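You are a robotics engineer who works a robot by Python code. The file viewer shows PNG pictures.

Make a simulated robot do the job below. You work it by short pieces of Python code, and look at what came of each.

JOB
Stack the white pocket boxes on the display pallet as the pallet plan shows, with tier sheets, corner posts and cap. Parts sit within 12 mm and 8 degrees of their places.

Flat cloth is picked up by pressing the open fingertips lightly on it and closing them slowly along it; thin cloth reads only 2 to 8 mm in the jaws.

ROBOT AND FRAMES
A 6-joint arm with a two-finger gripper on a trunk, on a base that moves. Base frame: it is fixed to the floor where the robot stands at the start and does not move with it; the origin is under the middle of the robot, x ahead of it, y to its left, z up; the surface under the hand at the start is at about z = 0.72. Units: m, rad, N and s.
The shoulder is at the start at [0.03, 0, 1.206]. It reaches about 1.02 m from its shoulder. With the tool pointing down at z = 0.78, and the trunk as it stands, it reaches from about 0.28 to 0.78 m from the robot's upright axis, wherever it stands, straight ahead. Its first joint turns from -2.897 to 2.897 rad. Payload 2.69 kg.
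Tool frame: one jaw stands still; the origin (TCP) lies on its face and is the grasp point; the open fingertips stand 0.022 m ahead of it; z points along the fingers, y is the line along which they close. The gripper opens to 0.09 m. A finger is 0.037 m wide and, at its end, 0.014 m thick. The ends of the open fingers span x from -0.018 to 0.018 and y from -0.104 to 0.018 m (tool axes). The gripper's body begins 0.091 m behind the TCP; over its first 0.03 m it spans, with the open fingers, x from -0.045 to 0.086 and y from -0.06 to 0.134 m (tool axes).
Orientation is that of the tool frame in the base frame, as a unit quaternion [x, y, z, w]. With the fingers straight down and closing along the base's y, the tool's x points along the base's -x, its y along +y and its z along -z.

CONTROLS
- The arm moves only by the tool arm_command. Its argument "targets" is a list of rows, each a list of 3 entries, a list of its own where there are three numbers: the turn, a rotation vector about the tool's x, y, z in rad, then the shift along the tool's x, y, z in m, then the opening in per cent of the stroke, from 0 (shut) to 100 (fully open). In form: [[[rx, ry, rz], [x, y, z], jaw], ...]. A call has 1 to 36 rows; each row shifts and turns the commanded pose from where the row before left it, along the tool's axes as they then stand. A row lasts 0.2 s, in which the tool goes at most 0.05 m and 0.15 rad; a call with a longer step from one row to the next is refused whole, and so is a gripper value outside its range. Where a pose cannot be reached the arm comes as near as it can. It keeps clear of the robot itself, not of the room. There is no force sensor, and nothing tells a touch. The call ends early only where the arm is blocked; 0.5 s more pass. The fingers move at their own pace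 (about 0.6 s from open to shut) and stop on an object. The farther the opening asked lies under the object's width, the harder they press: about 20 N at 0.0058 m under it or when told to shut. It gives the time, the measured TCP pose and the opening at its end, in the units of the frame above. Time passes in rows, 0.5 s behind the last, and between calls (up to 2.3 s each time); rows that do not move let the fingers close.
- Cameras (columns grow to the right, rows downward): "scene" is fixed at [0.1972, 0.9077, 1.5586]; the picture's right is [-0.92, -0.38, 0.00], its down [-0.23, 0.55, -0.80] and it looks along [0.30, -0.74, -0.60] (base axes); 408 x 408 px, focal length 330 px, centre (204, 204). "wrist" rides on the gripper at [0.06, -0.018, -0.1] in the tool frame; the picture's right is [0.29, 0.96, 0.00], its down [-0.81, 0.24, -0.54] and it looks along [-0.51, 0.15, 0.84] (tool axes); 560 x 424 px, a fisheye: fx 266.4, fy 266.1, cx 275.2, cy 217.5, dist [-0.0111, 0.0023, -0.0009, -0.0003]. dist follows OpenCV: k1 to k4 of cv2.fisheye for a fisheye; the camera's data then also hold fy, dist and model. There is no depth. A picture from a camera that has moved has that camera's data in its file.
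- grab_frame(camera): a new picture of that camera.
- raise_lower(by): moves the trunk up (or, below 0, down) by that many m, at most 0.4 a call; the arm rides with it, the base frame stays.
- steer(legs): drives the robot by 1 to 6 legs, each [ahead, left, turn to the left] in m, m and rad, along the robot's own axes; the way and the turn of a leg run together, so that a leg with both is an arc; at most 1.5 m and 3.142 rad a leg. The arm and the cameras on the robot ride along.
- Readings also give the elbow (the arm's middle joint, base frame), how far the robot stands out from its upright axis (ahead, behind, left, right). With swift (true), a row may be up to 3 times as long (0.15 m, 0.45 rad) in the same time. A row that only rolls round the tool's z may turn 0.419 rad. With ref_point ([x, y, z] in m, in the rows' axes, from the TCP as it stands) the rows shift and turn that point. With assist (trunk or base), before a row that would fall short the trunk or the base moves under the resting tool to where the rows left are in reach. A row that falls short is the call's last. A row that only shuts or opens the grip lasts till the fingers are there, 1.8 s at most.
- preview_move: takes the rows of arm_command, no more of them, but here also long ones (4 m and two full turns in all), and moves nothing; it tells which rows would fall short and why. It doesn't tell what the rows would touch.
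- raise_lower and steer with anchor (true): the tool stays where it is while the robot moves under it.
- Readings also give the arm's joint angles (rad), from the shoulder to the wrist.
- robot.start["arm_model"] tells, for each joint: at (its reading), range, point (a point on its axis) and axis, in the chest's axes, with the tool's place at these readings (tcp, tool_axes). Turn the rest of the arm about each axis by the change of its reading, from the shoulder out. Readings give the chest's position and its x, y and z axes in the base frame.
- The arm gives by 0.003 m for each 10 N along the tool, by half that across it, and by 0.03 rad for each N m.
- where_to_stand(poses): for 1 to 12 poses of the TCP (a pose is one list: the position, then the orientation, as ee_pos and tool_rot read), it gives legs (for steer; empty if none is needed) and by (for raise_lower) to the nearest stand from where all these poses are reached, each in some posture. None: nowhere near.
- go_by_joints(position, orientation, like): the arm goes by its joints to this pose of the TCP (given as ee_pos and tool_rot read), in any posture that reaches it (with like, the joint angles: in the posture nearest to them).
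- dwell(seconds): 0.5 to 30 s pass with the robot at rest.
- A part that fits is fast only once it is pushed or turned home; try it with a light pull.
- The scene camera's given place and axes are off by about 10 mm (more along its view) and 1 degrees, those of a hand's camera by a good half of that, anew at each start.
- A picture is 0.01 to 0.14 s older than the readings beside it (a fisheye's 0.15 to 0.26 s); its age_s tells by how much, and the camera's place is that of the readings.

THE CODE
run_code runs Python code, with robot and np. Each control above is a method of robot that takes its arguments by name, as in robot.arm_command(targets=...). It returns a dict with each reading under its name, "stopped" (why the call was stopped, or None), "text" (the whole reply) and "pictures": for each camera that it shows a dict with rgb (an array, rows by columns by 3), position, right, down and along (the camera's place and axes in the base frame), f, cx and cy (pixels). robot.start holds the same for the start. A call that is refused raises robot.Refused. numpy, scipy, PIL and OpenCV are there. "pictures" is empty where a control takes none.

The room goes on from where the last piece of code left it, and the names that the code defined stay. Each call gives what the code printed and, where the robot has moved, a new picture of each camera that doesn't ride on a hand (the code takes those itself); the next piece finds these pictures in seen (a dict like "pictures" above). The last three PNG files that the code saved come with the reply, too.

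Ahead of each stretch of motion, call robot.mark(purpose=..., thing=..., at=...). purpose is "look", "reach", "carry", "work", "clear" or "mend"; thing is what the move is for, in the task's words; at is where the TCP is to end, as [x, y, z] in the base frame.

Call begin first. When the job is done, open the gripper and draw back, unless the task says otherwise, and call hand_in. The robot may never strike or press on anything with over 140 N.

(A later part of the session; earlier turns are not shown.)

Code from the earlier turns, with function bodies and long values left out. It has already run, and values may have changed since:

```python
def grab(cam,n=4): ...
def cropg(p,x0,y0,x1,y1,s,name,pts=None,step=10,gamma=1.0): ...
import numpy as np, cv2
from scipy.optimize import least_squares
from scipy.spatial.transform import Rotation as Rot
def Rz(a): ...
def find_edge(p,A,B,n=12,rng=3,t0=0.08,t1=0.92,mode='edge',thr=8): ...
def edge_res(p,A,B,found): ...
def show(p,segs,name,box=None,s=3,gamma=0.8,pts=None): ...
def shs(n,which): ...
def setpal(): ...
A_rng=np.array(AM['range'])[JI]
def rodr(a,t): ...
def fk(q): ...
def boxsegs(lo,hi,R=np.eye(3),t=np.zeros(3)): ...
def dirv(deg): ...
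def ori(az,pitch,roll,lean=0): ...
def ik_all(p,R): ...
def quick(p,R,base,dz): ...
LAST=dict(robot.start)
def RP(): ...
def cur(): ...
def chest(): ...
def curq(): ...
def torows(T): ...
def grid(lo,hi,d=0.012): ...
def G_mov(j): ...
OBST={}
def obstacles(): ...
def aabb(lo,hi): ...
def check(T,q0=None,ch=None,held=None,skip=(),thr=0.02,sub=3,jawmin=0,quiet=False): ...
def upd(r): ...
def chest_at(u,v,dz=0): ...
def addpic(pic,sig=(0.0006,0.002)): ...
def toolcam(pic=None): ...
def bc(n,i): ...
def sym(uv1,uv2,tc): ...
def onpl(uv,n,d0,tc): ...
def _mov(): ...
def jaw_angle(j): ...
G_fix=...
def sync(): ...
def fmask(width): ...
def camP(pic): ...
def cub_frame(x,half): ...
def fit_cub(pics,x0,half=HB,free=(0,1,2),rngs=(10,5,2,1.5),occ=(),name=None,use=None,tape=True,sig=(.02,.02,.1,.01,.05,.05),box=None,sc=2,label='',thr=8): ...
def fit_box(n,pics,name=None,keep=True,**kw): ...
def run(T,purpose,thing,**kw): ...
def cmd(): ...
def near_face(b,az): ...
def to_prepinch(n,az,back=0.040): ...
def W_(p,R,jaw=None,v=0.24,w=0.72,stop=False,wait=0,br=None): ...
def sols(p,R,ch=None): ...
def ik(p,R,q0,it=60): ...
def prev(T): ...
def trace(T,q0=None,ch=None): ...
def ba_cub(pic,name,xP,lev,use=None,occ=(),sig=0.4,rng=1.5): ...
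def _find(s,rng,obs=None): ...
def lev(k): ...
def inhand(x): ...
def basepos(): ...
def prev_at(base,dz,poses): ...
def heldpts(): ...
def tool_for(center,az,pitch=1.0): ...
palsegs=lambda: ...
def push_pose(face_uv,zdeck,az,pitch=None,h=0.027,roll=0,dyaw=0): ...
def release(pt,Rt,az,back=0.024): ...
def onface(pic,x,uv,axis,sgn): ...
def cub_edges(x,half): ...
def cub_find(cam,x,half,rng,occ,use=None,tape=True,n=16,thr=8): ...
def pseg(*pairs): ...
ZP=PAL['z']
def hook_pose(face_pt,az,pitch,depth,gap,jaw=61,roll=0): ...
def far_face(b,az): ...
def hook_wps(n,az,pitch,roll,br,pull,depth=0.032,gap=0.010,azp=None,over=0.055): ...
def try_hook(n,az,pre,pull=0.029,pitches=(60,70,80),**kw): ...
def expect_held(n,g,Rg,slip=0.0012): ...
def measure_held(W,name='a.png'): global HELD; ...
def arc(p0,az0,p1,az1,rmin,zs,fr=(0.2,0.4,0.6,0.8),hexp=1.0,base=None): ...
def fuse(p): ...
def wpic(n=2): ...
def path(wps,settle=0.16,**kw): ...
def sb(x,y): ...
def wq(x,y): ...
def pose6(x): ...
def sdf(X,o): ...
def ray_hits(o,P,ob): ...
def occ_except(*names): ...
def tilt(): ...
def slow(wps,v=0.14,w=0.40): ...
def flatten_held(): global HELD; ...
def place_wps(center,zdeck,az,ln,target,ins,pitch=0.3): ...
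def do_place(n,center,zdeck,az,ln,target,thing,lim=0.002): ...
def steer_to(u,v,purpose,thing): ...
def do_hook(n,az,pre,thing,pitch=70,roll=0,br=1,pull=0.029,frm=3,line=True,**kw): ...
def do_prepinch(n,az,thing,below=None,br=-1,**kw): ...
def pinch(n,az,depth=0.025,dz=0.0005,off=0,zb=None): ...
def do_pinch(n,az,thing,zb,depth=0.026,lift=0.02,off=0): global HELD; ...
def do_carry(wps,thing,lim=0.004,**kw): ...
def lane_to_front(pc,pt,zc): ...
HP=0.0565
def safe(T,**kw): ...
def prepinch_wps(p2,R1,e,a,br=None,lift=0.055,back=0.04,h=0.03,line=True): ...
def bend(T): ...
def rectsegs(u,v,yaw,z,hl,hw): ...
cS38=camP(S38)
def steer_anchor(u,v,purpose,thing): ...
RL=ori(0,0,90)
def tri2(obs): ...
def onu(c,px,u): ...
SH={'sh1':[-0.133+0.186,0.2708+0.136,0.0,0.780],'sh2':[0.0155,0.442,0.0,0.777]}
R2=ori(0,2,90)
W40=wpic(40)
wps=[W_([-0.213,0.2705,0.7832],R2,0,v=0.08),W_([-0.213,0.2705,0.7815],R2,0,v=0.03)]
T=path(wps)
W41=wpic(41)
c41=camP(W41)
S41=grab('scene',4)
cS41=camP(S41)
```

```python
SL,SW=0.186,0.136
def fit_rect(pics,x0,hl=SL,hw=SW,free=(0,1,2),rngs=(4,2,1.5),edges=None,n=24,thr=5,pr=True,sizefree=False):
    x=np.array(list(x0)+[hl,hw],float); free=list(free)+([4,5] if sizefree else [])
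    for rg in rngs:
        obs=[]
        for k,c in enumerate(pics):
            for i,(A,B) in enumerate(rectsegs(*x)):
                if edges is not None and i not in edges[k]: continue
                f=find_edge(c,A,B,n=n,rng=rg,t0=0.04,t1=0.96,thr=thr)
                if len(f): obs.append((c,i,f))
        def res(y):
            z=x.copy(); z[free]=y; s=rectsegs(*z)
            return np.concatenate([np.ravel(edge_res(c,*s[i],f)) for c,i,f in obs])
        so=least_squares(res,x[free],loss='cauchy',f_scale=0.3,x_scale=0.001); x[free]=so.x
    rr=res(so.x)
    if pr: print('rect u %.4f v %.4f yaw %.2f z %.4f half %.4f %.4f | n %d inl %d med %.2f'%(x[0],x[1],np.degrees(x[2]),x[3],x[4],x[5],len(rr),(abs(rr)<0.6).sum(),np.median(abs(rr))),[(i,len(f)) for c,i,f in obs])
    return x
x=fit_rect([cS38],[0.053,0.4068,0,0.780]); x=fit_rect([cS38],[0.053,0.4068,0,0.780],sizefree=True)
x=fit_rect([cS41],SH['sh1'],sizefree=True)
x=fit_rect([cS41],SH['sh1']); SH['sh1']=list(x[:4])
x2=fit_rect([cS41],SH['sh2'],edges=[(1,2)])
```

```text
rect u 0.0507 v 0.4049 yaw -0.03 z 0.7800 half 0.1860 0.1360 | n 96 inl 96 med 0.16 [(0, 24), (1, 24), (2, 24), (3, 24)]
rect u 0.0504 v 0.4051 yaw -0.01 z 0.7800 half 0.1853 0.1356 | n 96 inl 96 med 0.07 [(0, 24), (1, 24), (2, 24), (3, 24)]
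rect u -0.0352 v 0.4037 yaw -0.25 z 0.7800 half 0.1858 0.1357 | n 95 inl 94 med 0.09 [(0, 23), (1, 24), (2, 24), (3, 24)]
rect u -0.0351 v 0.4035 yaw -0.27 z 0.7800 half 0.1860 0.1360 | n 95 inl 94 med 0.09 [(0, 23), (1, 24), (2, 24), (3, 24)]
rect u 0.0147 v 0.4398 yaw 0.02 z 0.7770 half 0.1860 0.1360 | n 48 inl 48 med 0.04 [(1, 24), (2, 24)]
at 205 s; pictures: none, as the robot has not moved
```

```python
SL,SW=0.1853,0.1355
OBST['sh1']=aabb([-0.22,0.269,0.777],[0.152,0.54,0.780])
pc,Rc=cmd()
wps=[W_(pc,Rc,17,wait=0.25),W_([-0.211,0.275,0.7852],R2,17,v=0.05),W_([-0.204,0.39,0.7852],RL,17,v=0.15),W_([-0.203,0.4052,0.7845],RL,17,v=0.08),W_([-0.203,0.4052,0.7815],RL,17,v=0.03,stop=True),W_([-0.203,0.4052,0.7815],RL,0,wait=0.3)]
T=path(wps); check(T,skip=('sh1',)); prev(T); print(bend(T))
r=run(T,'reach','tier sheet')
W42=wpic(42); c42=camP(W42); S42=grab('scene',4); cS42=camP(S42)
x=fit_rect([cS42],SH['sh1'],SL,SW); SH['sh1']=list(x[:4])
show(c42,rectsegs(*SH['sh1'],SL,SW)+rectsegs(*SH['sh2'],SL,SW),'b.png',s=2)
```

```text
rows 14 unreachable rows [] limit margins [1.31 0.44 0.78 1.19 0.43 1.21] max dq/row [0.01 0.02 0.09 0.01 0.02 0.08] q end [-1.5   1.62  1.37  1.63 -1.58  1.42]
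  near: fix-sh2 11mm@9, mov-sh2 12mm@11
1.57756030684857
at [-0.2018  0.4066  0.7804] err mm [ 1.2  1.4 -1.1] rot err deg [-0.09 -0.46  0.02] width 0.0028 t 208.3
rect u -0.0349 v 0.4048 yaw -0.56 z 0.7800 half 0.1853 0.1355 | n 94 inl 89 med 0.10 [(0, 24), (1, 24), (2, 24), (3, 22)]
at 208 s; pictures: scene, b.png
```

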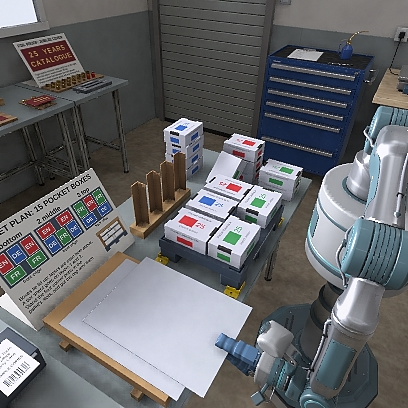

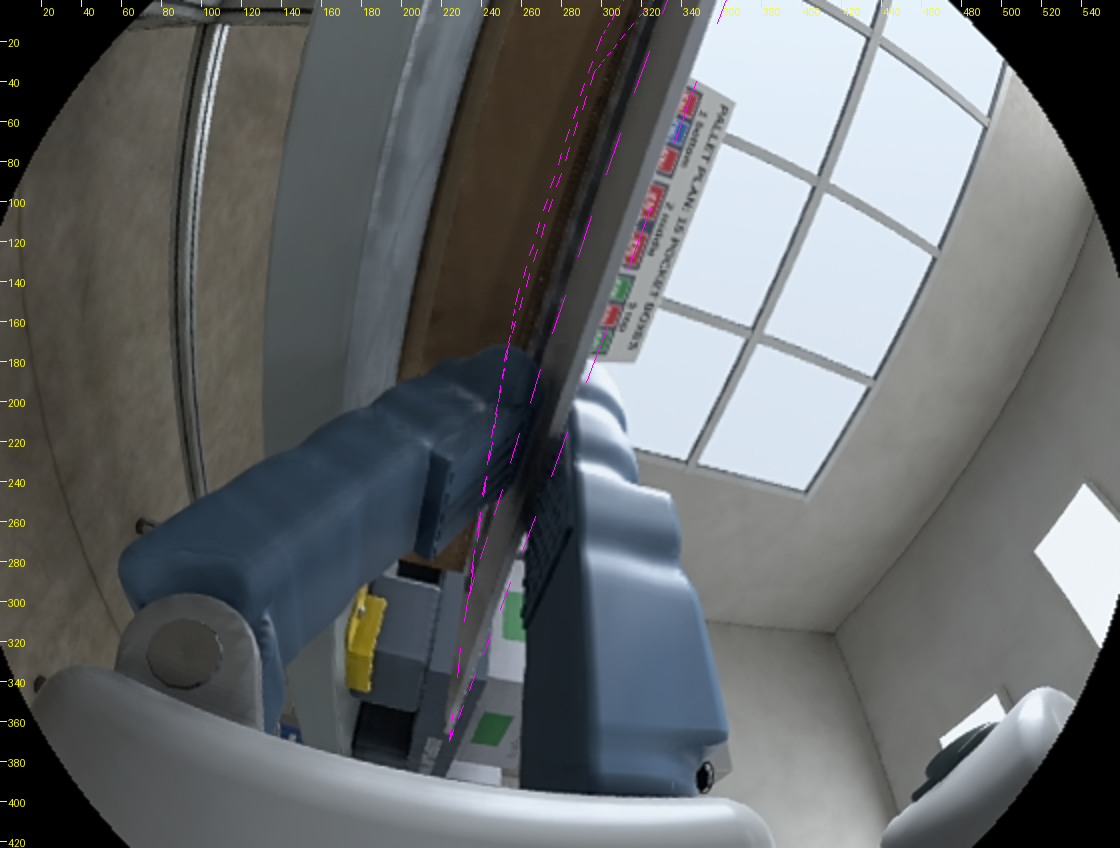

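```python
p_,R_=cur()
def sheet_in_hand(x):
    p_,R_=cur(); c=np.array([x[0],x[1],x[3]])
    return R_.T@(c-p_), R_.T@Rz(x[2])
HS=sheet_in_hand(SH['sh1']); print(HS)
def sheetpts(HS,hl=SL,hw=SW,n=(13,9)):
    g=np.array([[a,b,-0.003] for a in np.linspace(-hl,hl,n[0]) for b in np.linspace(-hw,hw,n[1])])
    return HS[0]+g@HS[1].T
pc,Rc=cmd()
wps=[W_(pc+[0,0,0.01],RL,v=0.04),W_(pc+[0.005,-0.005,0.06],RL,v=0.10)]
T=path(wps); prev(T)
r=run(T,'carry','tier sheet')
W43=wpic(43); c43=camP(W43); S43=grab('scene',4); cS43=camP(S43)
def sheet_segs(HS,hl=SL,hw=SW):
    p_,R_=cur(); P=[p_+R_@(HS[0]+HS[1]@np.array([a*hl,b*hw,0])) for a,b in [(-1,-1),(1,-1),(1,1),(-1,1)]]
    return [(P[i],P[(i+1)%4]) for i in range(4)]
show(cS43,sheet_segs(HS),'a.png',box=(30,210,290,408),s=4)
show(c43,sheet_segs(HS),'b.png',s=2)
```

```text
(array([-0.0018, -0.0007,  0.1673]), array([[-0.0102,  0.9999, -0.0013],
       [-0.0072,  0.0012,  1.    ],
       [ 0.9999,  0.0102,  0.0072]]))
at [-0.1969  0.4013  0.8411] err mm [ 0.3 -0.1  1.6] rot err deg [-0.05 -0.18 -0.03] width 0.0033 t 209.9
at 210 s; pictures: scene, a.png, b.png
```

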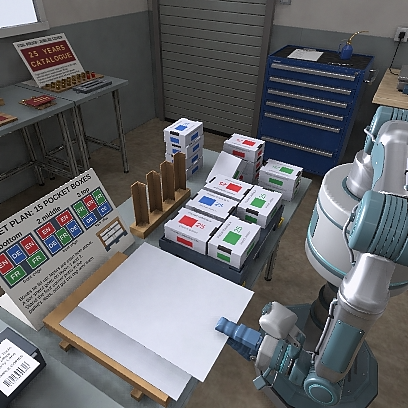

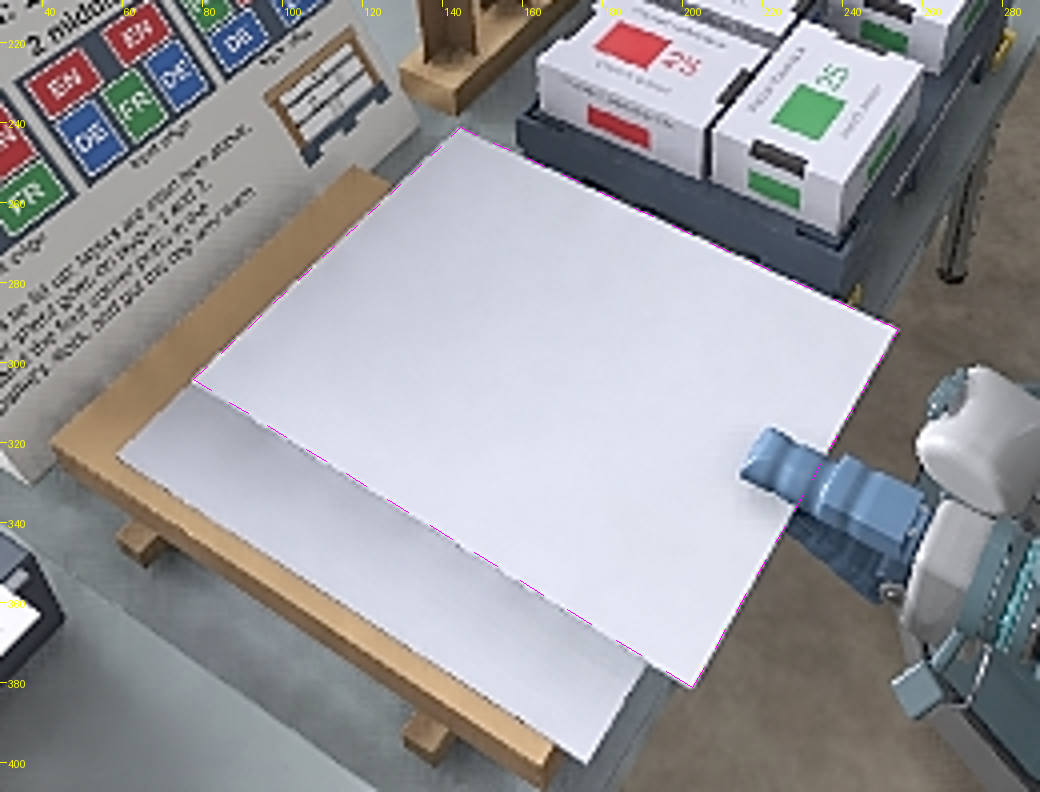

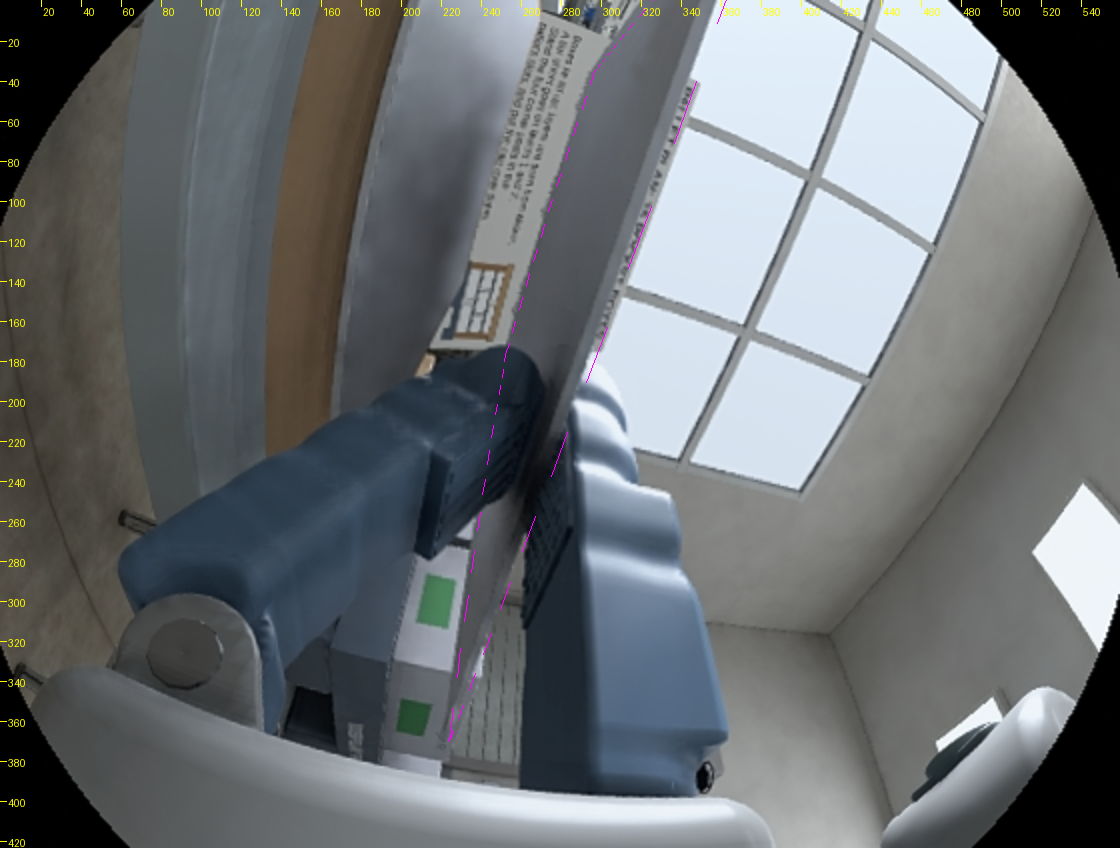

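```python
del OBST['sh1']
BA2=(-0.42,0.12)
pm,Rm=np.array([-0.145,0.345,0.905]),ori(-38,0,90)
for b in [basepos(),(-0.43,0.0),BA2]:
    print(b,[np.round(q,2).tolist() for q in sols(pm,Rm,chest_at(*b,0))])
for p,az in [((-0.08,0.30,0.9),-62),((-0.02,0.25,0.89),-82),((0,0.213,0.863),-90)]:
    print([np.round(q,2).tolist() for q in sols(np.array(p),ori(az,0,90),chest_at(*BA2,0))])
wps=slow([W_([-0.185,0.39,0.89],ori(-8,0,90)),W_(pm,Rm)],0.14,0.4)
T=path(wps); check(T,held=sheetpts(HS)); prev(T); print(bend(T))
```

```text
[-0.4413 -0.0993] [[-1.31, 1.41, 1.33, -1.08, 1.77, -1.92], [-1.31, 1.4, 1.33, 2.06, -1.77, 1.22]]
(-0.43, 0.0) [[-1.31, 1.31, 1.7, 2.09, -1.63, 1.46], [-1.31, 1.31, 1.7, -1.05, 1.63, -1.68]]
(-0.42, 0.12) [[-1.29, 1.29, 2.04, 2.07, -1.48, 1.74], [-1.29, 1.29, 2.04, -1.07, 1.48, -1.41]]
[[-0.97, 1.3, 1.86, -0.97, 1.55, -1.55], [-0.97, 1.3, 1.86, 2.17, -1.55, 1.59]]
[[-0.69, 1.35, 1.66, -0.9, 1.65, -1.68], [-0.69, 1.35, 1.66, 2.24, -1.65, 1.47]]
[[-0.57, 1.43, 1.55, -0.88, 1.67, -1.7], [-0.57, 1.43, 1.55, 2.26, -1.67, 1.44]]
rows 12 unreachable rows [] limit margins [1.37 0.6  0.99 0.8  0.24 1.56] max dq/row [0.02 0.04 0.04 0.05 0.03 0.03] q end [-1.31  1.4   1.34  2.07 -1.77  1.22]
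  near: 
1.7155185357489189
at 210 s; pictures: scene
```

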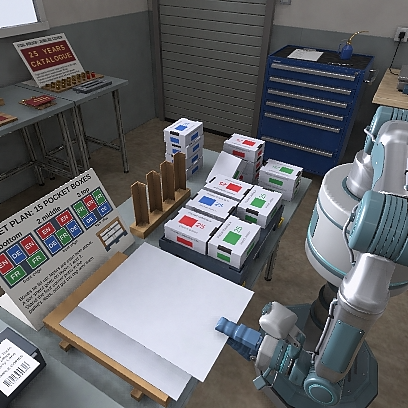

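```python
r=run(T,'carry','tier sheet')
r=steer_anchor(*BA2,'carry','tier sheet')
print(cur()[0],LAST['width'])
Z1=ZP+HP  # top of layer 1
def tool_for_sheet(HS,u,v,yaw_deg,ztop,az):
    # level tool such that the sheet's centre is at (u,v) with the given yaw of its long axis
    R0=ori(az,0,90); Rs=R0@HS[1]; e=np.radians(yaw_deg)-np.arctan2(Rs[1,0],Rs[0,0]); e=(e+np.pi/2)%np.pi-np.pi/2
    R1=Rz(e)@R0; p=np.array([u,v,0])-R1@HS[0]; p[2]=ztop
    return p,R1
OFF=0.046
pt,Rt=tool_for_sheet(HS,0,OFF,-90,Z1+0.0035,-90); print(pt,Rt)
wps=slow([W_([-0.075,0.295,0.905],ori(-66,0,90)),W_(pt+[-0.008,0.018,0.03],ori(-87,0,90)),W_(pt+[0,0,0.012],Rt)],0.14,0.4)
T=path(wps); check(T,held=sheetpts(HS)); prev(T); print(bend(T))
```

```text
at [-0.1444  0.3446  0.9056] err mm [ 0.6 -0.4  0.6] rot err deg [ 0.09 -0.32  0.27] width 0.0033 t 212.9
time: 217.9
ee_pos: [0.3538, 0.3978, 0.9051]
tool_rot: [0.652, 0.27, 0.274, 0.653]
width: 0.0029
joint angles: [-1.299, 1.29, 0.0, 2.044, 2.075, -1.48, 1.747]
elbow: [0.1943, 0.5932, 1.2801]
trunk travel left (down, up): [-0.275, 0.265]
robot x, y, heading: [0.0558, 0.208, 0.004]
stands out: [0.325, 0.27, 0.466, 0.27]
chest position: [0.0563, 0.2113, 1.2053]
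chest axes: [[1.0, 0.0039, -0.0013], [-0.004, 1.0, -0.0026], [0.0013, 0.0026, 1.0]]
stopped None base [-0.4174  0.1195]
[-0.1448  0.3443  0.9051] 0.0029
[0.     0.2133 0.8636] [[ 0.9999  0.      0.0102]
 [ 0.0102  0.     -0.9999]
 [-0.      1.      0.    ]]
rows 15 unreachable rows [] limit margins [1.58 0.67 0.52 0.61 0.34 1.26] max dq/row [0.07 0.03 0.05 0.02 0.02 0.03] q end [-0.57  1.39  1.59  2.25 -1.67  1.44]
  near: mov-r4 10mm@14, held-g3 10mm@14, held-r5 10mm@14, held-b5 11mm@14, held-g4 12mm@14, held-r4 12mm@14, mov-g4 16mm@14, fix-r4 17mm@14, held-drum 25mm@0
1.6694395118113474
at 218 s; pictures: scene
```

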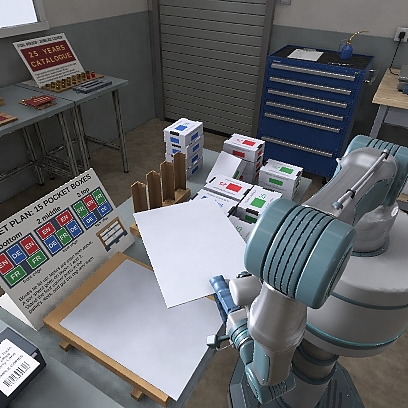

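```python
r=run(T,'carry','tier sheet')
W44=wpic(44); c44=camP(W44); S44=grab('scene',4); cS44=camP(S44)
p_,R_=cur(); c=p_+R_@HS[0]; Rs=R_@HS[1]
x0=[c[0],c[1],np.arctan2(Rs[1,0],Rs[0,0]),c[2]]; print(x0,np.degrees(x0[2]),Rs[2])
x=fit_rect([cS44],x0,SL,SW)
show(cS44,sheet_segs(HS)+palsegs(),'a.png',box=(130,150,310,310),s=6)
show(c44,sheet_segs(HS)+palsegs(),'b.png',s=2)
```

```text
at [0.0002 0.2134 0.8762] err mm [0.1 0.1 0.6] rot err deg [ 0.03 -0.4   0.51] width 0.0029 t 221.1
[np.float64(0.0012750286053231324), np.float64(0.046175779214288504), np.float64(-1.5607478723692998), np.float64(0.8750880572987059)] -89.42426597078375 [-0.0074  0.0086  0.9999]
rect u 0.0014 v 0.0466 yaw -89.45 z 0.8751 half 0.1853 0.1355 | n 62 inl 47 med 0.13 [(0, 24), (1, 9), (2, 8), (3, 21)]
at 221 s; pictures: scene, a.png, b.png
```

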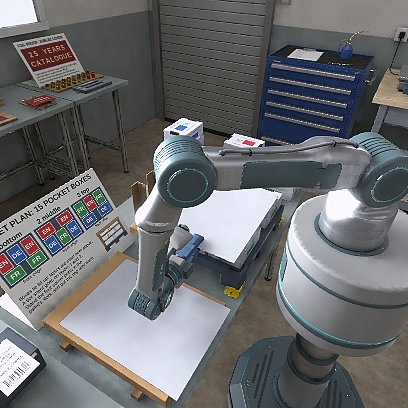

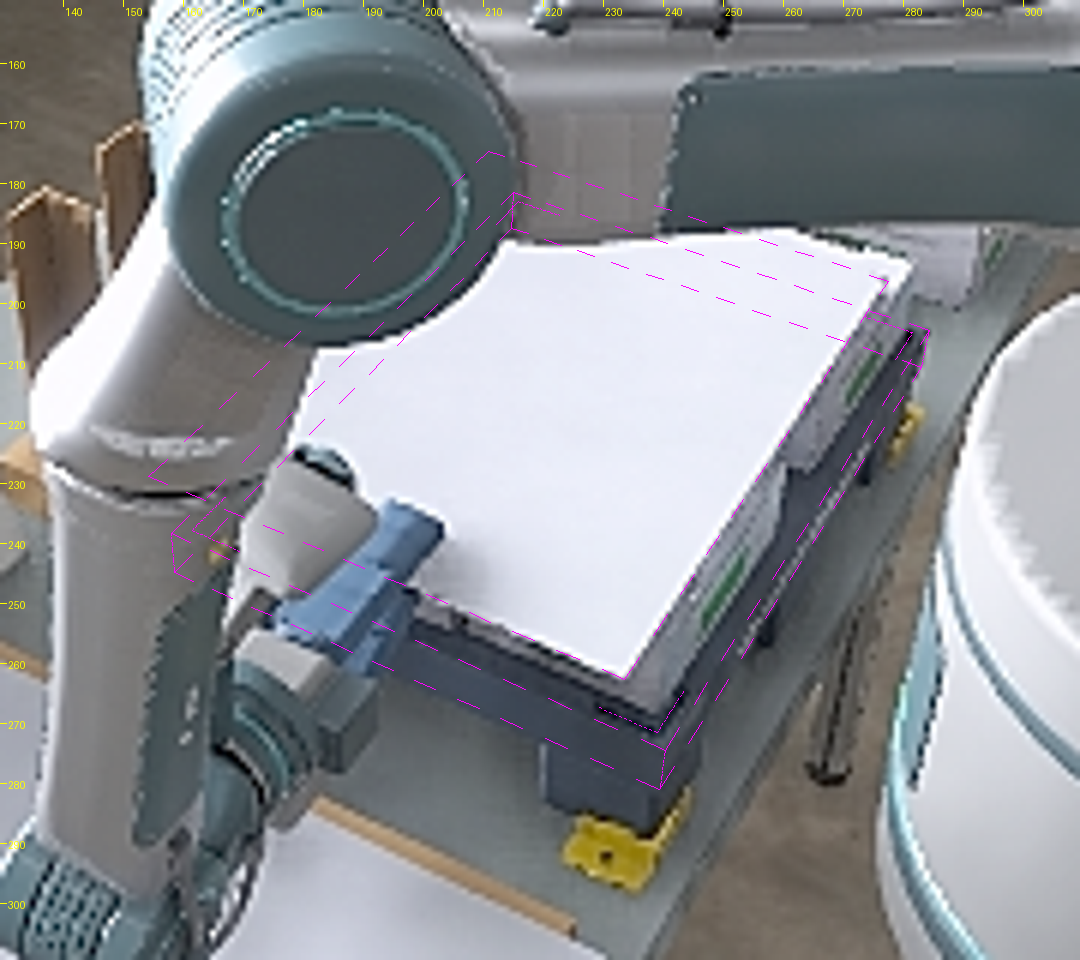

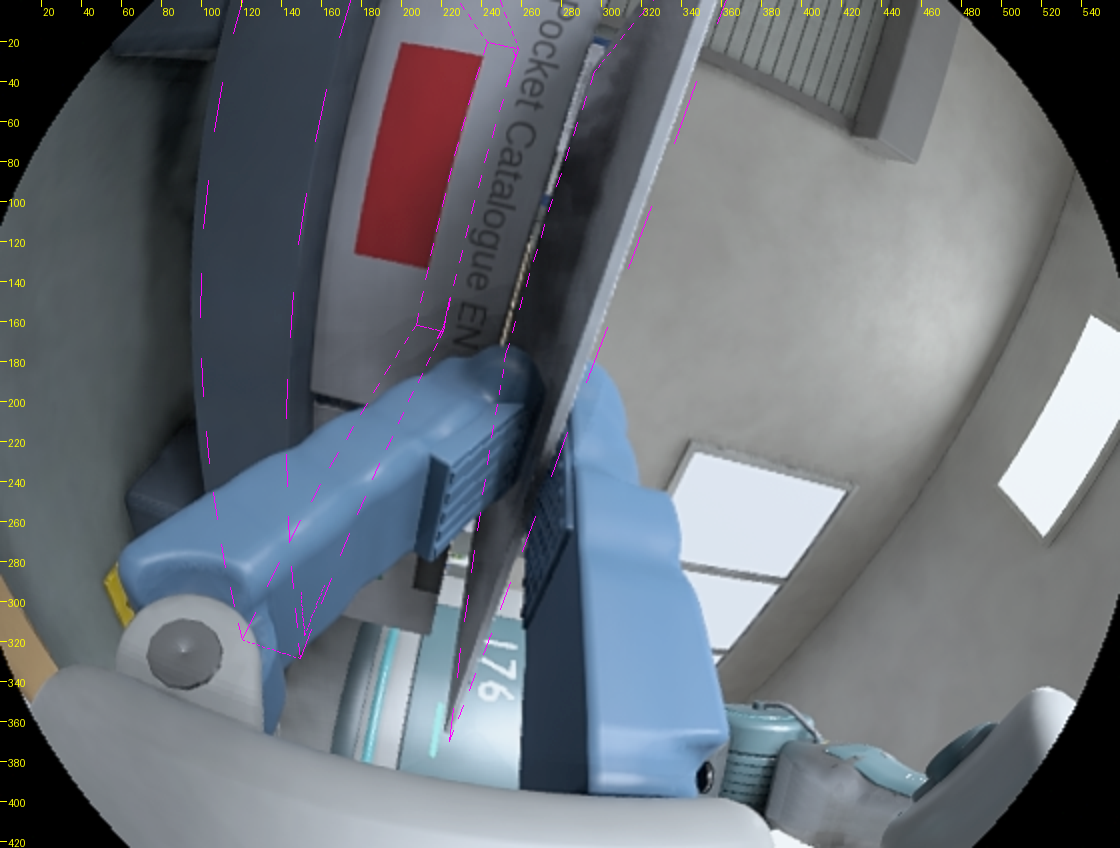

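```python
for j in (61,80,90,100):
    G=G_mov(j); k=G[:,2]>G[:,2].max()-0.012
    print(j,G[:,2].max().round(4),G[k,1].min().round(4),G[k,1].max().round(4),G[k,0].max())
pc,Rc=cmd()
dR=Rz(np.radians(-0.5)); cen=np.array([x[0],x[1],0.0])
pt=np.array([0,0.0462,0])+dR@(pc-cen); pt[2]=Z1+0.0033
Rt=dR@Rc@Rot.from_rotvec([0,0,np.radians(-0.4)]).as_matrix()
p_,R_=cur(); print('roll now',R_[2],'cmd',Rc[2],'new',Rt[2],pt)
RV=ori(-90,90,0); print(RV)
def sheet_push_pose(edge_uv,ztop,az,jaw=85,dyaw=0.0,below=0.013,side=0.0155):
    R=ori(az+dyaw,90,0); d=dirv(az+dyaw)
    G=G_mov(jaw); k=G[:,2]>G[:,2].max()-0.012; ymid=(G[k,1].mean()+0.007)/2
    p=np.array([edge_uv[0],edge_uv[1],ztop-below])-d*side-R[:,1]*ymid+np.array([0,0,0.022])
    return p,R
edge0=0.0462+SL
pp0,Rp=sheet_push_pose((0,edge0+0.014),Z1+0.003,-90); pp1,_=sheet_push_pose((0,SL+0.014),Z1+0.003,-90)
print(pp0,pp1)
d=dirv(-90)
wps=[W_(pt+[0,0,0.003],Rt,v=0.05),W_(pt,Rt,v=0.02,stop=True),W_(pt,Rt,24,wait=0.3),W_(pt+[0,0,0.003],Rt,v=0.04),W_(pt-d*0.05+[0,0,0.004],Rt,v=0.12),
     W_(pt-d*0.066+[0.01,0,0.03],ori(-90,28,75),50),W_(pp0-d*0.012+[0,0,0.03],ori(-90,72,15),85),W_(pp0,Rp,v=0.1),W_(pp0+d*0.012,Rp,v=0.05),W_(pp1,Rp,v=0.06)]
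OBST['sh1']=aabb([-SW,0.0462-SL,Z1],[SW,edge0,Z1+0.003])
T=path(wps); check(T,skip=('sh1',)); check(T,frm=9,to=len(T)-6); prev(T); print(bend(T),len(T))
```

```text
61 0.0219 -0.0763 -0.0573 0.0185
80 0.0162 -0.09 -0.0736 0.0185
90 0.0119 -0.0986 -0.0821 0.0185
100 0.0067 -0.107 -0.0906 0.0185
roll now [ 0.0074  1.     -0.0001] cmd [ 0.  1. -0.] new [-0.007  1.    -0.   ] [-0.0003  0.213   0.8634]
[[-0.  1.  0.]
 [ 1.  0. -0.]
 [-0.  0. -1.]]
[0.0393 0.261  0.8721] [0.0393 0.2148 0.8721]
rows 32 unreachable rows [25, 26, 27, 28, 29, 30, 31] limit margins [2.22 0.63 0.44 0.   0.29 1.55] max dq/row [0.06 0.08 0.06 0.17 0.11 0.32] q end [-0.08  0.78  2.13  2.86 -0.23 -1.38]
  near: mov-r4 5mm@5, fix-r4 8mm@3, mov-pallet 11mm@6, mov-g4 12mm@5, fix-g4 14mm@3
rows 32 unreachable rows [25, 26, 27, 28, 29, 30, 31] limit margins [2.22 0.63 0.44 0.   0.29 1.55] max dq/row [0.06 0.08 0.06 0.17 0.11 0.32] q end [-0.08  0.78  2.13  2.86 -0.23 -1.38]
  near: 
1.709037140560943 3
at 221 s; pictures: scene
```

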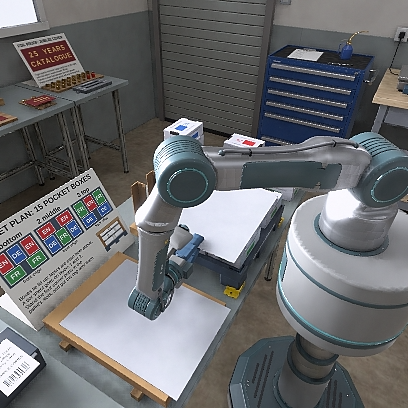

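```python
def sheet_push_pose(edge_uv,ztop,az,pitch=80,jaw=64,dyaw=0.0,below=0.012,side=0.0165):
    # leading finger sides touch the sheet's lower edge; the tips end 'below' under the sheet's top
    R=ori(az+dyaw,pitch,0)
    G=G_mov(jaw); k=G[:,2]>G[:,2].max()-0.012; ymid=(G[k,1].mean()+0.007)/2
    ct=np.array([-side,ymid,0.022-(below-0.003)])
    return np.array([edge_uv[0],edge_uv[1],ztop-0.003])-R@ct,R
for pit in (70,75,78,80,83,86,90):
    for e in (edge0+0.012,SL):
        p,R=sheet_push_pose((0,e),Z1+0.003,-90,pit)
        print(pit,p,[np.round(q,2).tolist() for q in sols(p,R)])
print(A_rng)
k=G_fix[:,2]>0.0; print(np.unique(G_fix[k].round(4),axis=0))
```

```text
70 [0.0312 0.2635 0.8666] [[-0.35, 0.86, 2.01, -0.64, 0.53, 2.65], [-0.35, 0.86, 2.01, 2.5, -0.53, -0.5]]
70 [0.0312 0.2053 0.8666] [[-0.24, 0.84, 2.08, -0.78, 0.47, 2.67], [-0.24, 0.84, 2.08, 2.37, -0.47, -0.47]]
75 [0.0312 0.2628 0.8684] [[-0.31, 0.83, 2.04, -0.57, 0.44, 2.55], [-0.31, 0.83, 2.04, 2.57, -0.44, -0.59]]
75 [0.0312 0.2046 0.8684] [[-0.19, 0.82, 2.11, -0.7, 0.39, 2.57], [-0.19, 0.82, 2.11, 2.44, -0.39, -0.58]]
78 [0.0312 0.2623 0.8694] [[-0.29, 0.82, 2.06, -0.51, 0.39, 2.47], [-0.29, 0.82, 2.06, 2.63, -0.39, -0.67]]
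78 [0.0312 0.2041 0.8694] [[-0.17, 0.8, 2.12, -0.63, 0.34, 2.47], [-0.17, 0.8, 2.12, 2.51, -0.34, -0.67]]
80 [0.0312 0.262  0.87  ] [[-0.27, 0.81, 2.07, -0.46, 0.36, 2.41], [-0.27, 0.81, 2.07, 2.68, -0.36, -0.73]]
80 [0.0312 0.2038 0.87  ] [[-0.15, 0.8, 2.13, -0.57, 0.31, 2.4], [-0.15, 0.8, 2.13, 2.57, -0.31, -0.74]]
83 [0.0312 0.2615 0.871 ] [[-0.25, 0.8, 2.09, -0.37, 0.32, 2.29], [-0.25, 0.8, 2.09, 2.77, -0.31, -0.85]]
83 [0.0312 0.2033 0.871 ] [[-0.12, 0.79, 2.14, -0.45, 0.27, 2.26], [-0.12, 0.79, 2.14, 2.69, -0.27, -0.88]]
86 [0.0312 0.2609 0.8719] [[-0.22, 0.79, 2.1, -0.23, 0.28, 2.14]]
86 [0.0312 0.2027 0.8719] [[-0.09, 0.78, 2.15, -0.29, 0.23, 2.07], [-0.09, 0.78, 2.15, 2.85, -0.23, -1.07]]
90 [0.0312 0.26   0.8731] [[-0.18, 0.78, 2.12, 0.01, 0.24, 1.87]]
90 [0.0312 0.2018 0.8731] [[-0.05, 0.77, 2.16, 0.01, 0.21, 1.73]]
[[-2.8623  2.8623]
 [-1.4661  2.0595]
 [ 0.0349  2.5656]
 [-2.8623  2.8623]
 [-2.0071  2.0071]
 [-3.002   3.002 ]]
[[-0.018   0.      0.005 ]
 [-0.018   0.      0.012 ]
 [-0.018   0.006   0.005 ]
 [-0.018   0.006   0.012 ]
 [-0.018   0.012   0.005 ]
 [-0.018   0.012   0.012 ]
 [-0.018   0.018   0.005 ]
 [-0.018   0.018   0.012 ]
 [-0.015   0.      0.012 ]
 [-0.015   0.      0.017 ]
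 [-0.015   0.      0.022 ]
 [-0.015   0.006   0.012 ]
 [-0.015   0.006   0.017 ]
 [-0.015   0.006   0.022 ]
 [-0.015   0.012   0.012 ]
 [-0.015   0.012   0.017 ]
 [-0.015   0.012   0.022 ]
 [-0.0108  0.      0.005 ]
 [-0.0108  0.      0.012 ]
 [-0.0108  0.006   0.012 ]
 [-0.0108  0.012   0.012 ]
 [-0.0108  0.018   0.005 ]
 [-0.0108  0.018   0.012 ]
 [-0.0075  0.      0.012 ]
 [-0.0075  0.      0.017 ]
 [-0.0075  0.      0.022 ]
 [-0.0075  0.006   0.012 ]
 [-0.0075  0.006   0.022 ]
 [-0.0075  0.012   0.012 ]
 [-0.0075  0.012   0.017 ]
 [-0.0075  0.012   0.022 ]
 [-0.0036  0.      0.005 ]
 [-0.0036  0.      0.012 ]
 [-0.0036  0.006   0.012 ]
 [-0.0036  0.012   0.012 ]
 [-0.0036  0.018   0.005 ]
 [-0.0036  0.018   0.012 ]
 [ 0.      0.      0.012 ]
 [ 0.      0.      0.017 ]
 [ 0.      0.      0.022 ]
 [ 0.      0.006   0.012 ]
 [ 0.      0.006   0.022 ]
 [ 0.      0.012   0.012 ]
 [ 0.      0.012   0.017 ]
 [ 0.      0.012   0.022 ]
 [ 0.0036  0.      0.005 ]
 [ 0.0036  0.      0.012 ]
 [ 0.0036  0.006   0.012 ]
 [ 0.0036  0.012   0.012 ]
 [ 0.0036  0.018   0.005 ]
 [ 0.0036  0.018   0.012 ]
 [ 0.0075  0.      0.012 ]
 [ 0.0075  0.      0.017 ]
 [ 0.0075  0.      0.022 ]
 [ 0.0075  0.006   0.012 ]
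 [ 0.0075  0.006   0.022 ]
 [ 0.0075  0.012   0.012 ]
 [ 0.0075  0.012   0.017 ]
 [ 0.0075  0.012   0.022 ]
 [ 0.0108  0.      0.005 ]
 [ 0.0108  0.      0.012 ]
 [ 0.0108  0.006   0.012 ]
 [ 0.0108  0.012   0.012 ]
 [ 0.0108  0.018   0.005 ]
 [ 0.0108  0.018   0.012 ]
 [ 0.015   0.      0.012 ]
 [ 0.015   0.      0.017 ]
 [ 0.015   0.      0.022 ]
 [ 0.015   0.006   0.012 ]
 [ 0.015   0.006   0.017 ]
 [ 0.015   0.006   0.022 ]
 [ 0.015   0.012   0.012 ]
 [ 0.015   0.012   0.017 ]
 [ 0.015   0.012   0.022 ]
 [ 0.018   0.      0.005 ]
 [ 0.018   0.      0.012 ]
 [ 0.018   0.006   0.005 ]
 [ 0.018   0.006   0.012 ]
 [ 0.018   0.012   0.005 ]
 [ 0.018   0.012   0.012 ]
 [ 0.018   0.018   0.005 ]
 [ 0.018   0.018   0.012 ]]
at 221 s; pictures: none, as the robot has not moved
```

```python
pp0,Rp=sheet_push_pose((0,edge0+0.012),Z1+0.003,-90,80,below=0.011,side=0.016); pp1,_=sheet_push_pose((0,SL+0.014),Z1+0.003,-90,80,below=0.011,side=0.016)
wps=[W_(pt+[0,0,0.003],Rt,v=0.05),W_(pt,Rt,v=0.02,stop=True),W_(pt,Rt,24,wait=0.3),W_(pt+[0,0,0.003],Rt,v=0.04),W_(pt-d*0.05+[0,0,0.004],Rt,v=0.12),
     W_(pt-d*0.064+[0.008,0,0.022],ori(-90,26,72),45),W_(pp0-d*0.010+[0,0,0.018],ori(-90,68,12),64),W_(pp0,Rp,v=0.1),W_(pp0+d*0.013,Rp,v=0.05),W_(pp1,Rp,v=0.06)]
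T=path(wps); check(T,skip=('sh1',)); check(T,frm=9,to=len(T[0])-7); prev(T); print(bend(T),len(T[0]))
```

```text
rows 30 unreachable rows [] limit margins [2.22 0.63 0.45 0.2  0.29 1.55] max dq/row [0.05 0.08 0.06 0.08 0.11 0.22] q end [-0.18  0.8   2.12  2.6  -0.32 -0.74]
  near: mov-r4 5mm@5, fix-r4 8mm@3, mov-pallet 11mm@5, mov-g4 12mm@5, fix-g4 14mm@3
rows 30 unreachable rows [] limit margins [2.22 0.63 0.45 0.2  0.29 1.55] max dq/row [0.05 0.08 0.06 0.08 0.11 0.22] q end [-0.18  0.8   2.12  2.6  -0.32 -0.74]
  near: mov-sh1 2mm@24, fix-sh1 3mm@24
1.7092672339920785 31
at 221 s; pictures: scene
```

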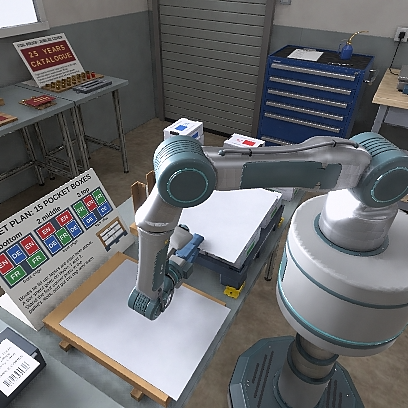

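```python
r=run(T,'carry','tier sheet')
W45=wpic(45); c45=camP(W45); S45=grab('scene',4); cS45=camP(S45)
x=fit_rect([cS45],[0,0.014,-np.pi/2,Z1+0.003],SL,SW)
x_w=fit_rect([c45],x[:4],SL,SW,rngs=(6,3,2))
show(cS45,rectsegs(*x)+palsegs(),'a.png',box=(130,150,310,310),s=6)
show(c45,rectsegs(*x)+palsegs(),'b.png',s=2)
```

```text
at [0.0309 0.2189 0.871 ] err mm [-0.2  1.4 -0.1] rot err deg [ 0.02 -0.2   0.12] width 0.0573 t 228.3
rect u -0.0017 v 0.0085 yaw -89.85 z 0.8631 half 0.1853 0.1355 | n 71 inl 56 med 0.23 [(0, 20), (1, 23), (2, 9), (3, 19)]
rect u 0.0055 v 0.0144 yaw -88.19 z 0.8631 half 0.1853 0.1355 | n 51 inl 45 med 0.13 [(0, 10), (1, 19), (2, 7), (3, 15)]
at 228 s; pictures: scene, a.png, b.png
```

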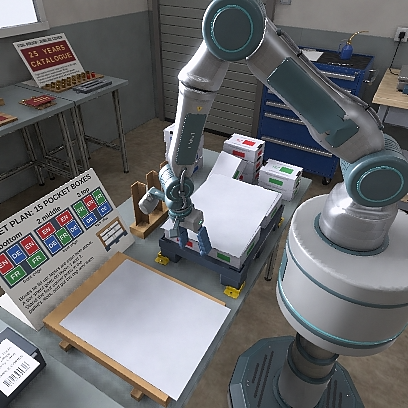

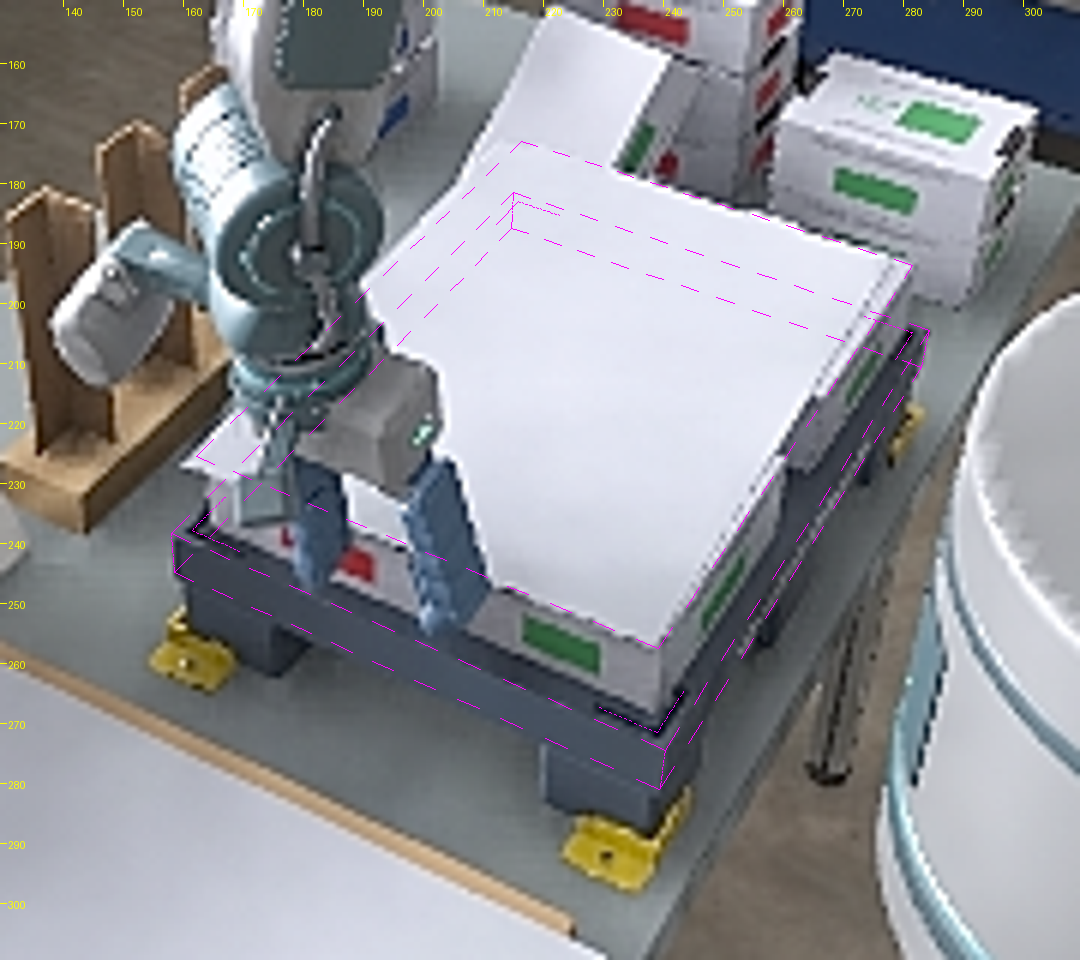

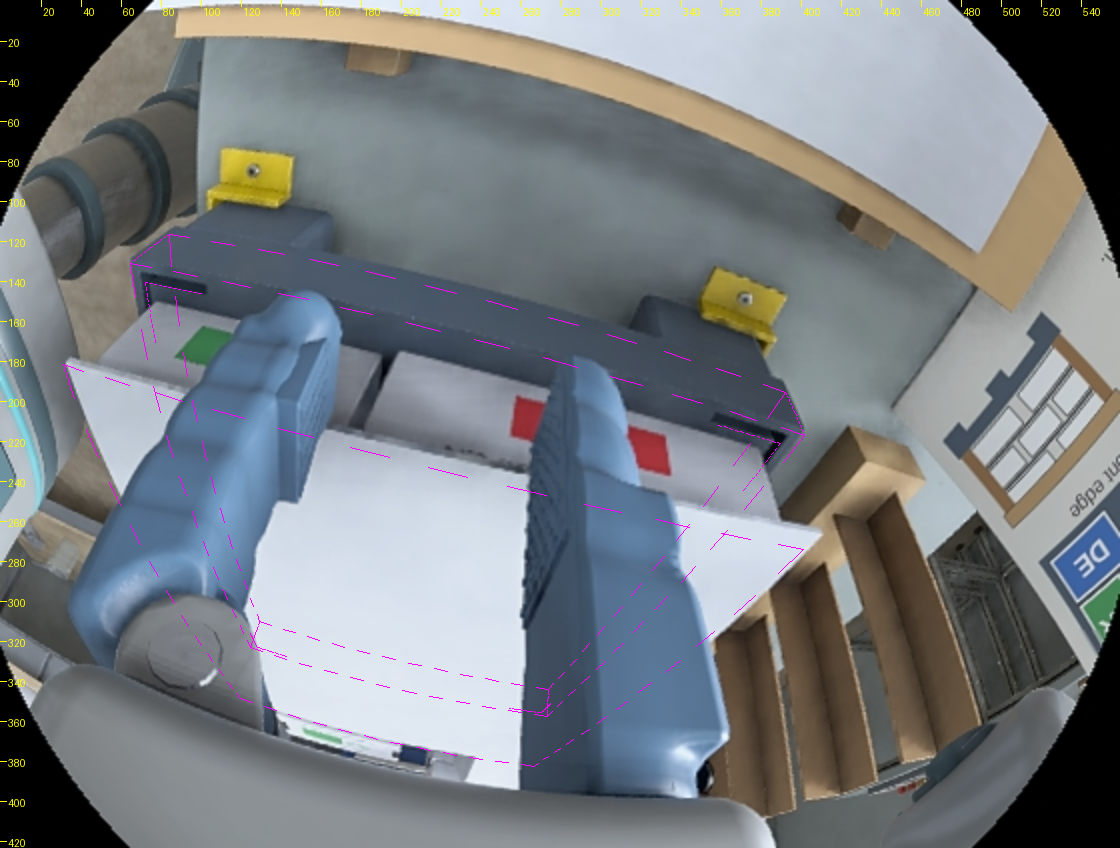

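```python
x=fit_rect([c45],[0.0055,0.0144,np.radians(-88.2),Z1+0.003],SL,SW,rngs=(2,1.5))
xs=fit_rect([cS45],x[:4],SL,SW,rngs=(1.2,1.0))
xb=fit_rect([cS45,c45],x[:4],SL,SW,rngs=(1.2,1.0))
show(cS45,rectsegs(*xb),'a.png',box=(150,165,300,275),s=8)
im=[]
show(c45,rectsegs(*xb)+palsegs(),'b.png',box=(20,120,140,230),s=8)
show(c45,rectsegs(*xb)+palsegs(),'c.png',box=(330,185,440,300),s=8)
```

```text
rect u 0.0055 v 0.0144 yaw -88.17 z 0.8631 half 0.1853 0.1355 | n 51 inl 46 med 0.13 [(0, 10), (1, 19), (2, 7), (3, 15)]
rect u 0.0066 v 0.0100 yaw -88.18 z 0.8631 half 0.1853 0.1355 | n 82 inl 63 med 0.26 [(0, 17), (1, 24), (2, 21), (3, 20)]
rect u 0.0060 v 0.0143 yaw -88.03 z 0.8631 half 0.1853 0.1355 | n 125 inl 90 med 0.21 [(0, 17), (1, 15), (2, 22), (3, 18), (0, 11), (1, 19), (2, 7), (3, 16)]
at 228 s; pictures: a.png, b.png, c.png
```

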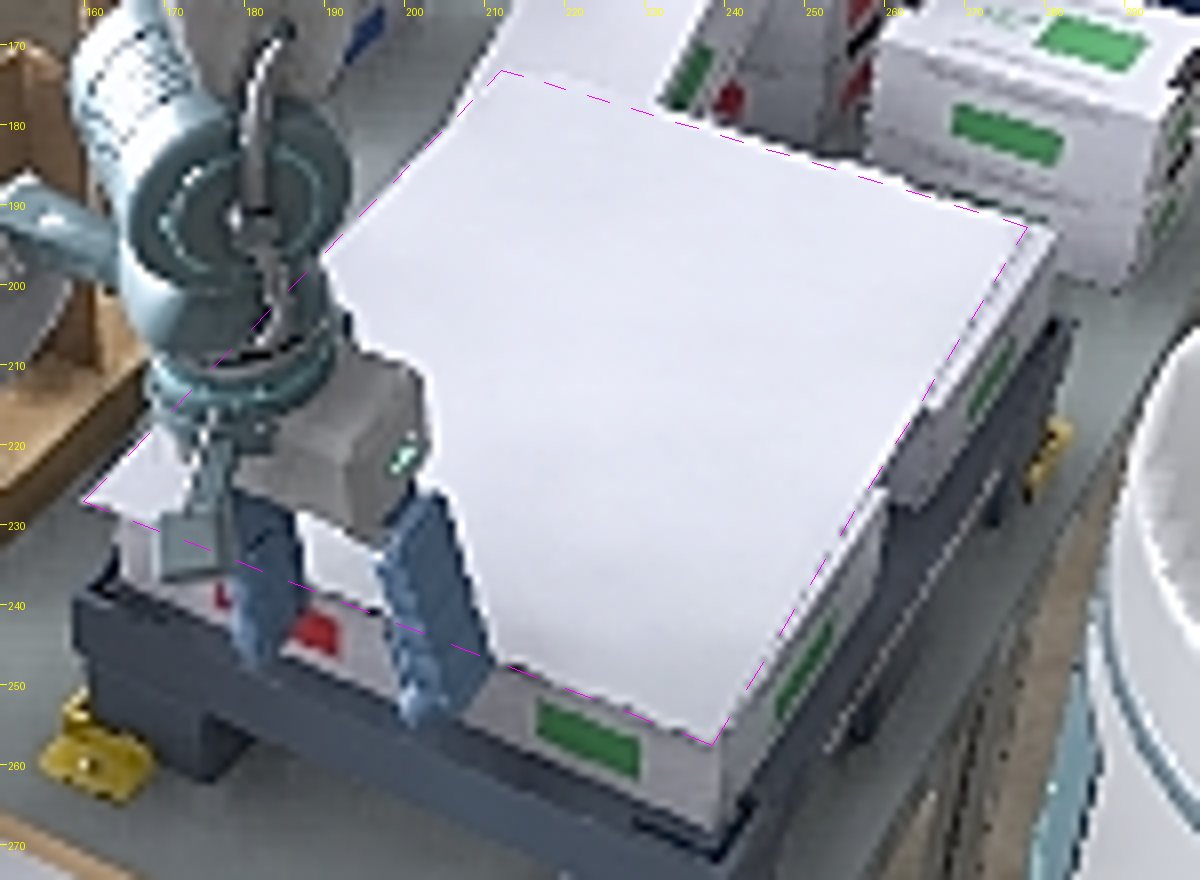

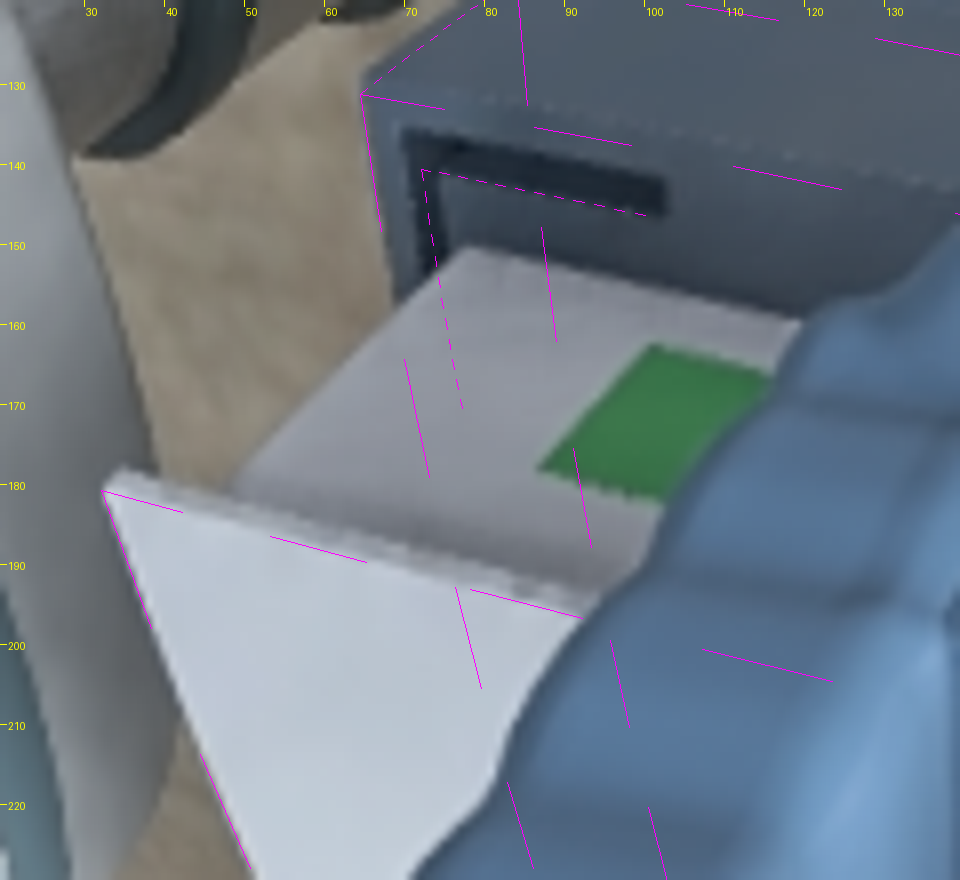

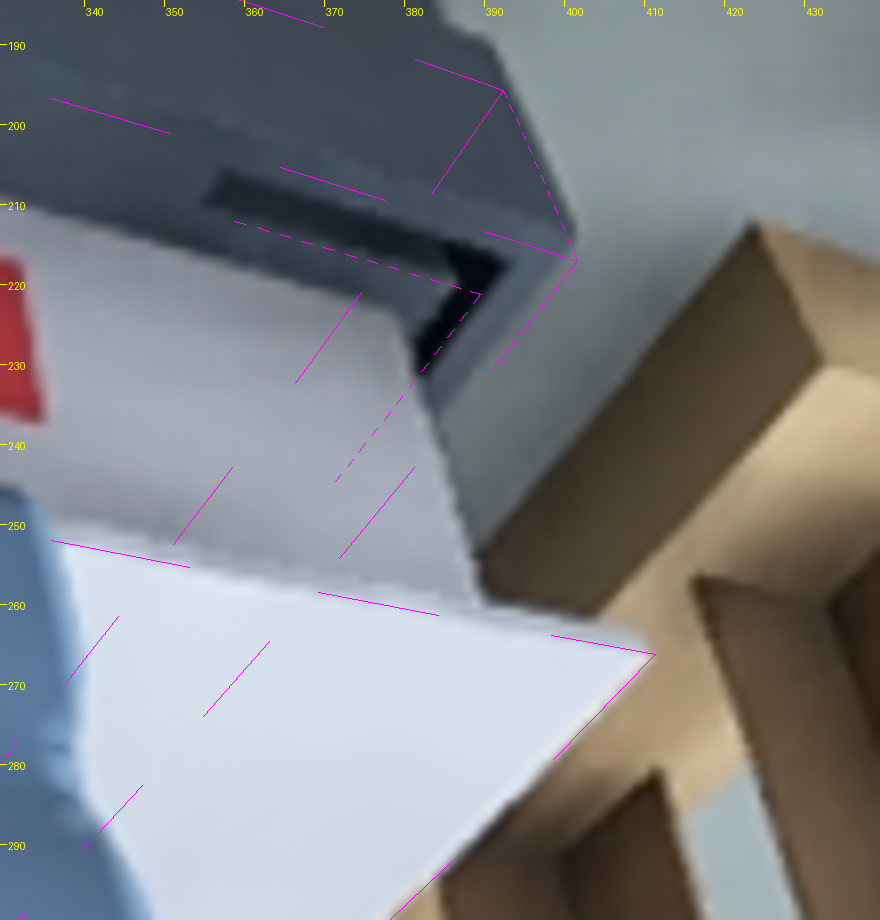

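```python
def finger_push_pose(uv,ztop,az,pitch=80,dyaw=-5,below=0.011,y=0.010):
    R=ori(az+dyaw,pitch,0); ct=np.array([-0.016,y,0.022-(below-0.003)])
    return np.array([uv[0],uv[1],ztop-0.003])-R@ct,R
pa,Ra=finger_push_pose((0.124,0.2036+0.006),Z1+0.003,-90); pb_,_=finger_push_pose((0.124,0.1865),Z1+0.003,-90)
pc,Rc=cmd(); print(pc,pa,pb_)
wps=[W_(pc+[0.008,0.007,0],Rc,v=0.06),W_(pa+[-0.004,0.002,0],Ra,v=0.15),W_(pa+[0,-0.004,0],Ra,v=0.05),W_(pb_,Ra,v=0.035)]
OBST.pop('sh1',None)
T=path(wps); check(T); prev(T); print(bend(T))
```

```text
[0.0311 0.219  0.8712] [0.1156 0.2286 0.8711] [0.1156 0.2055 0.8711]
rows 10 unreachable rows [] limit margins [2.67 1.18 0.45 0.07 1.51 2.08] max dq/row [0.01 0.03 0.09 0.06 0.06 0.05] q end [-0.11  0.88  1.86  2.78 -0.48 -0.93]
  near: fix-r4 3mm@9, body-sign 7mm@6, mov-r4 7mm@9, mov-g4 17mm@0
0
at 228 s; pictures: scene
```

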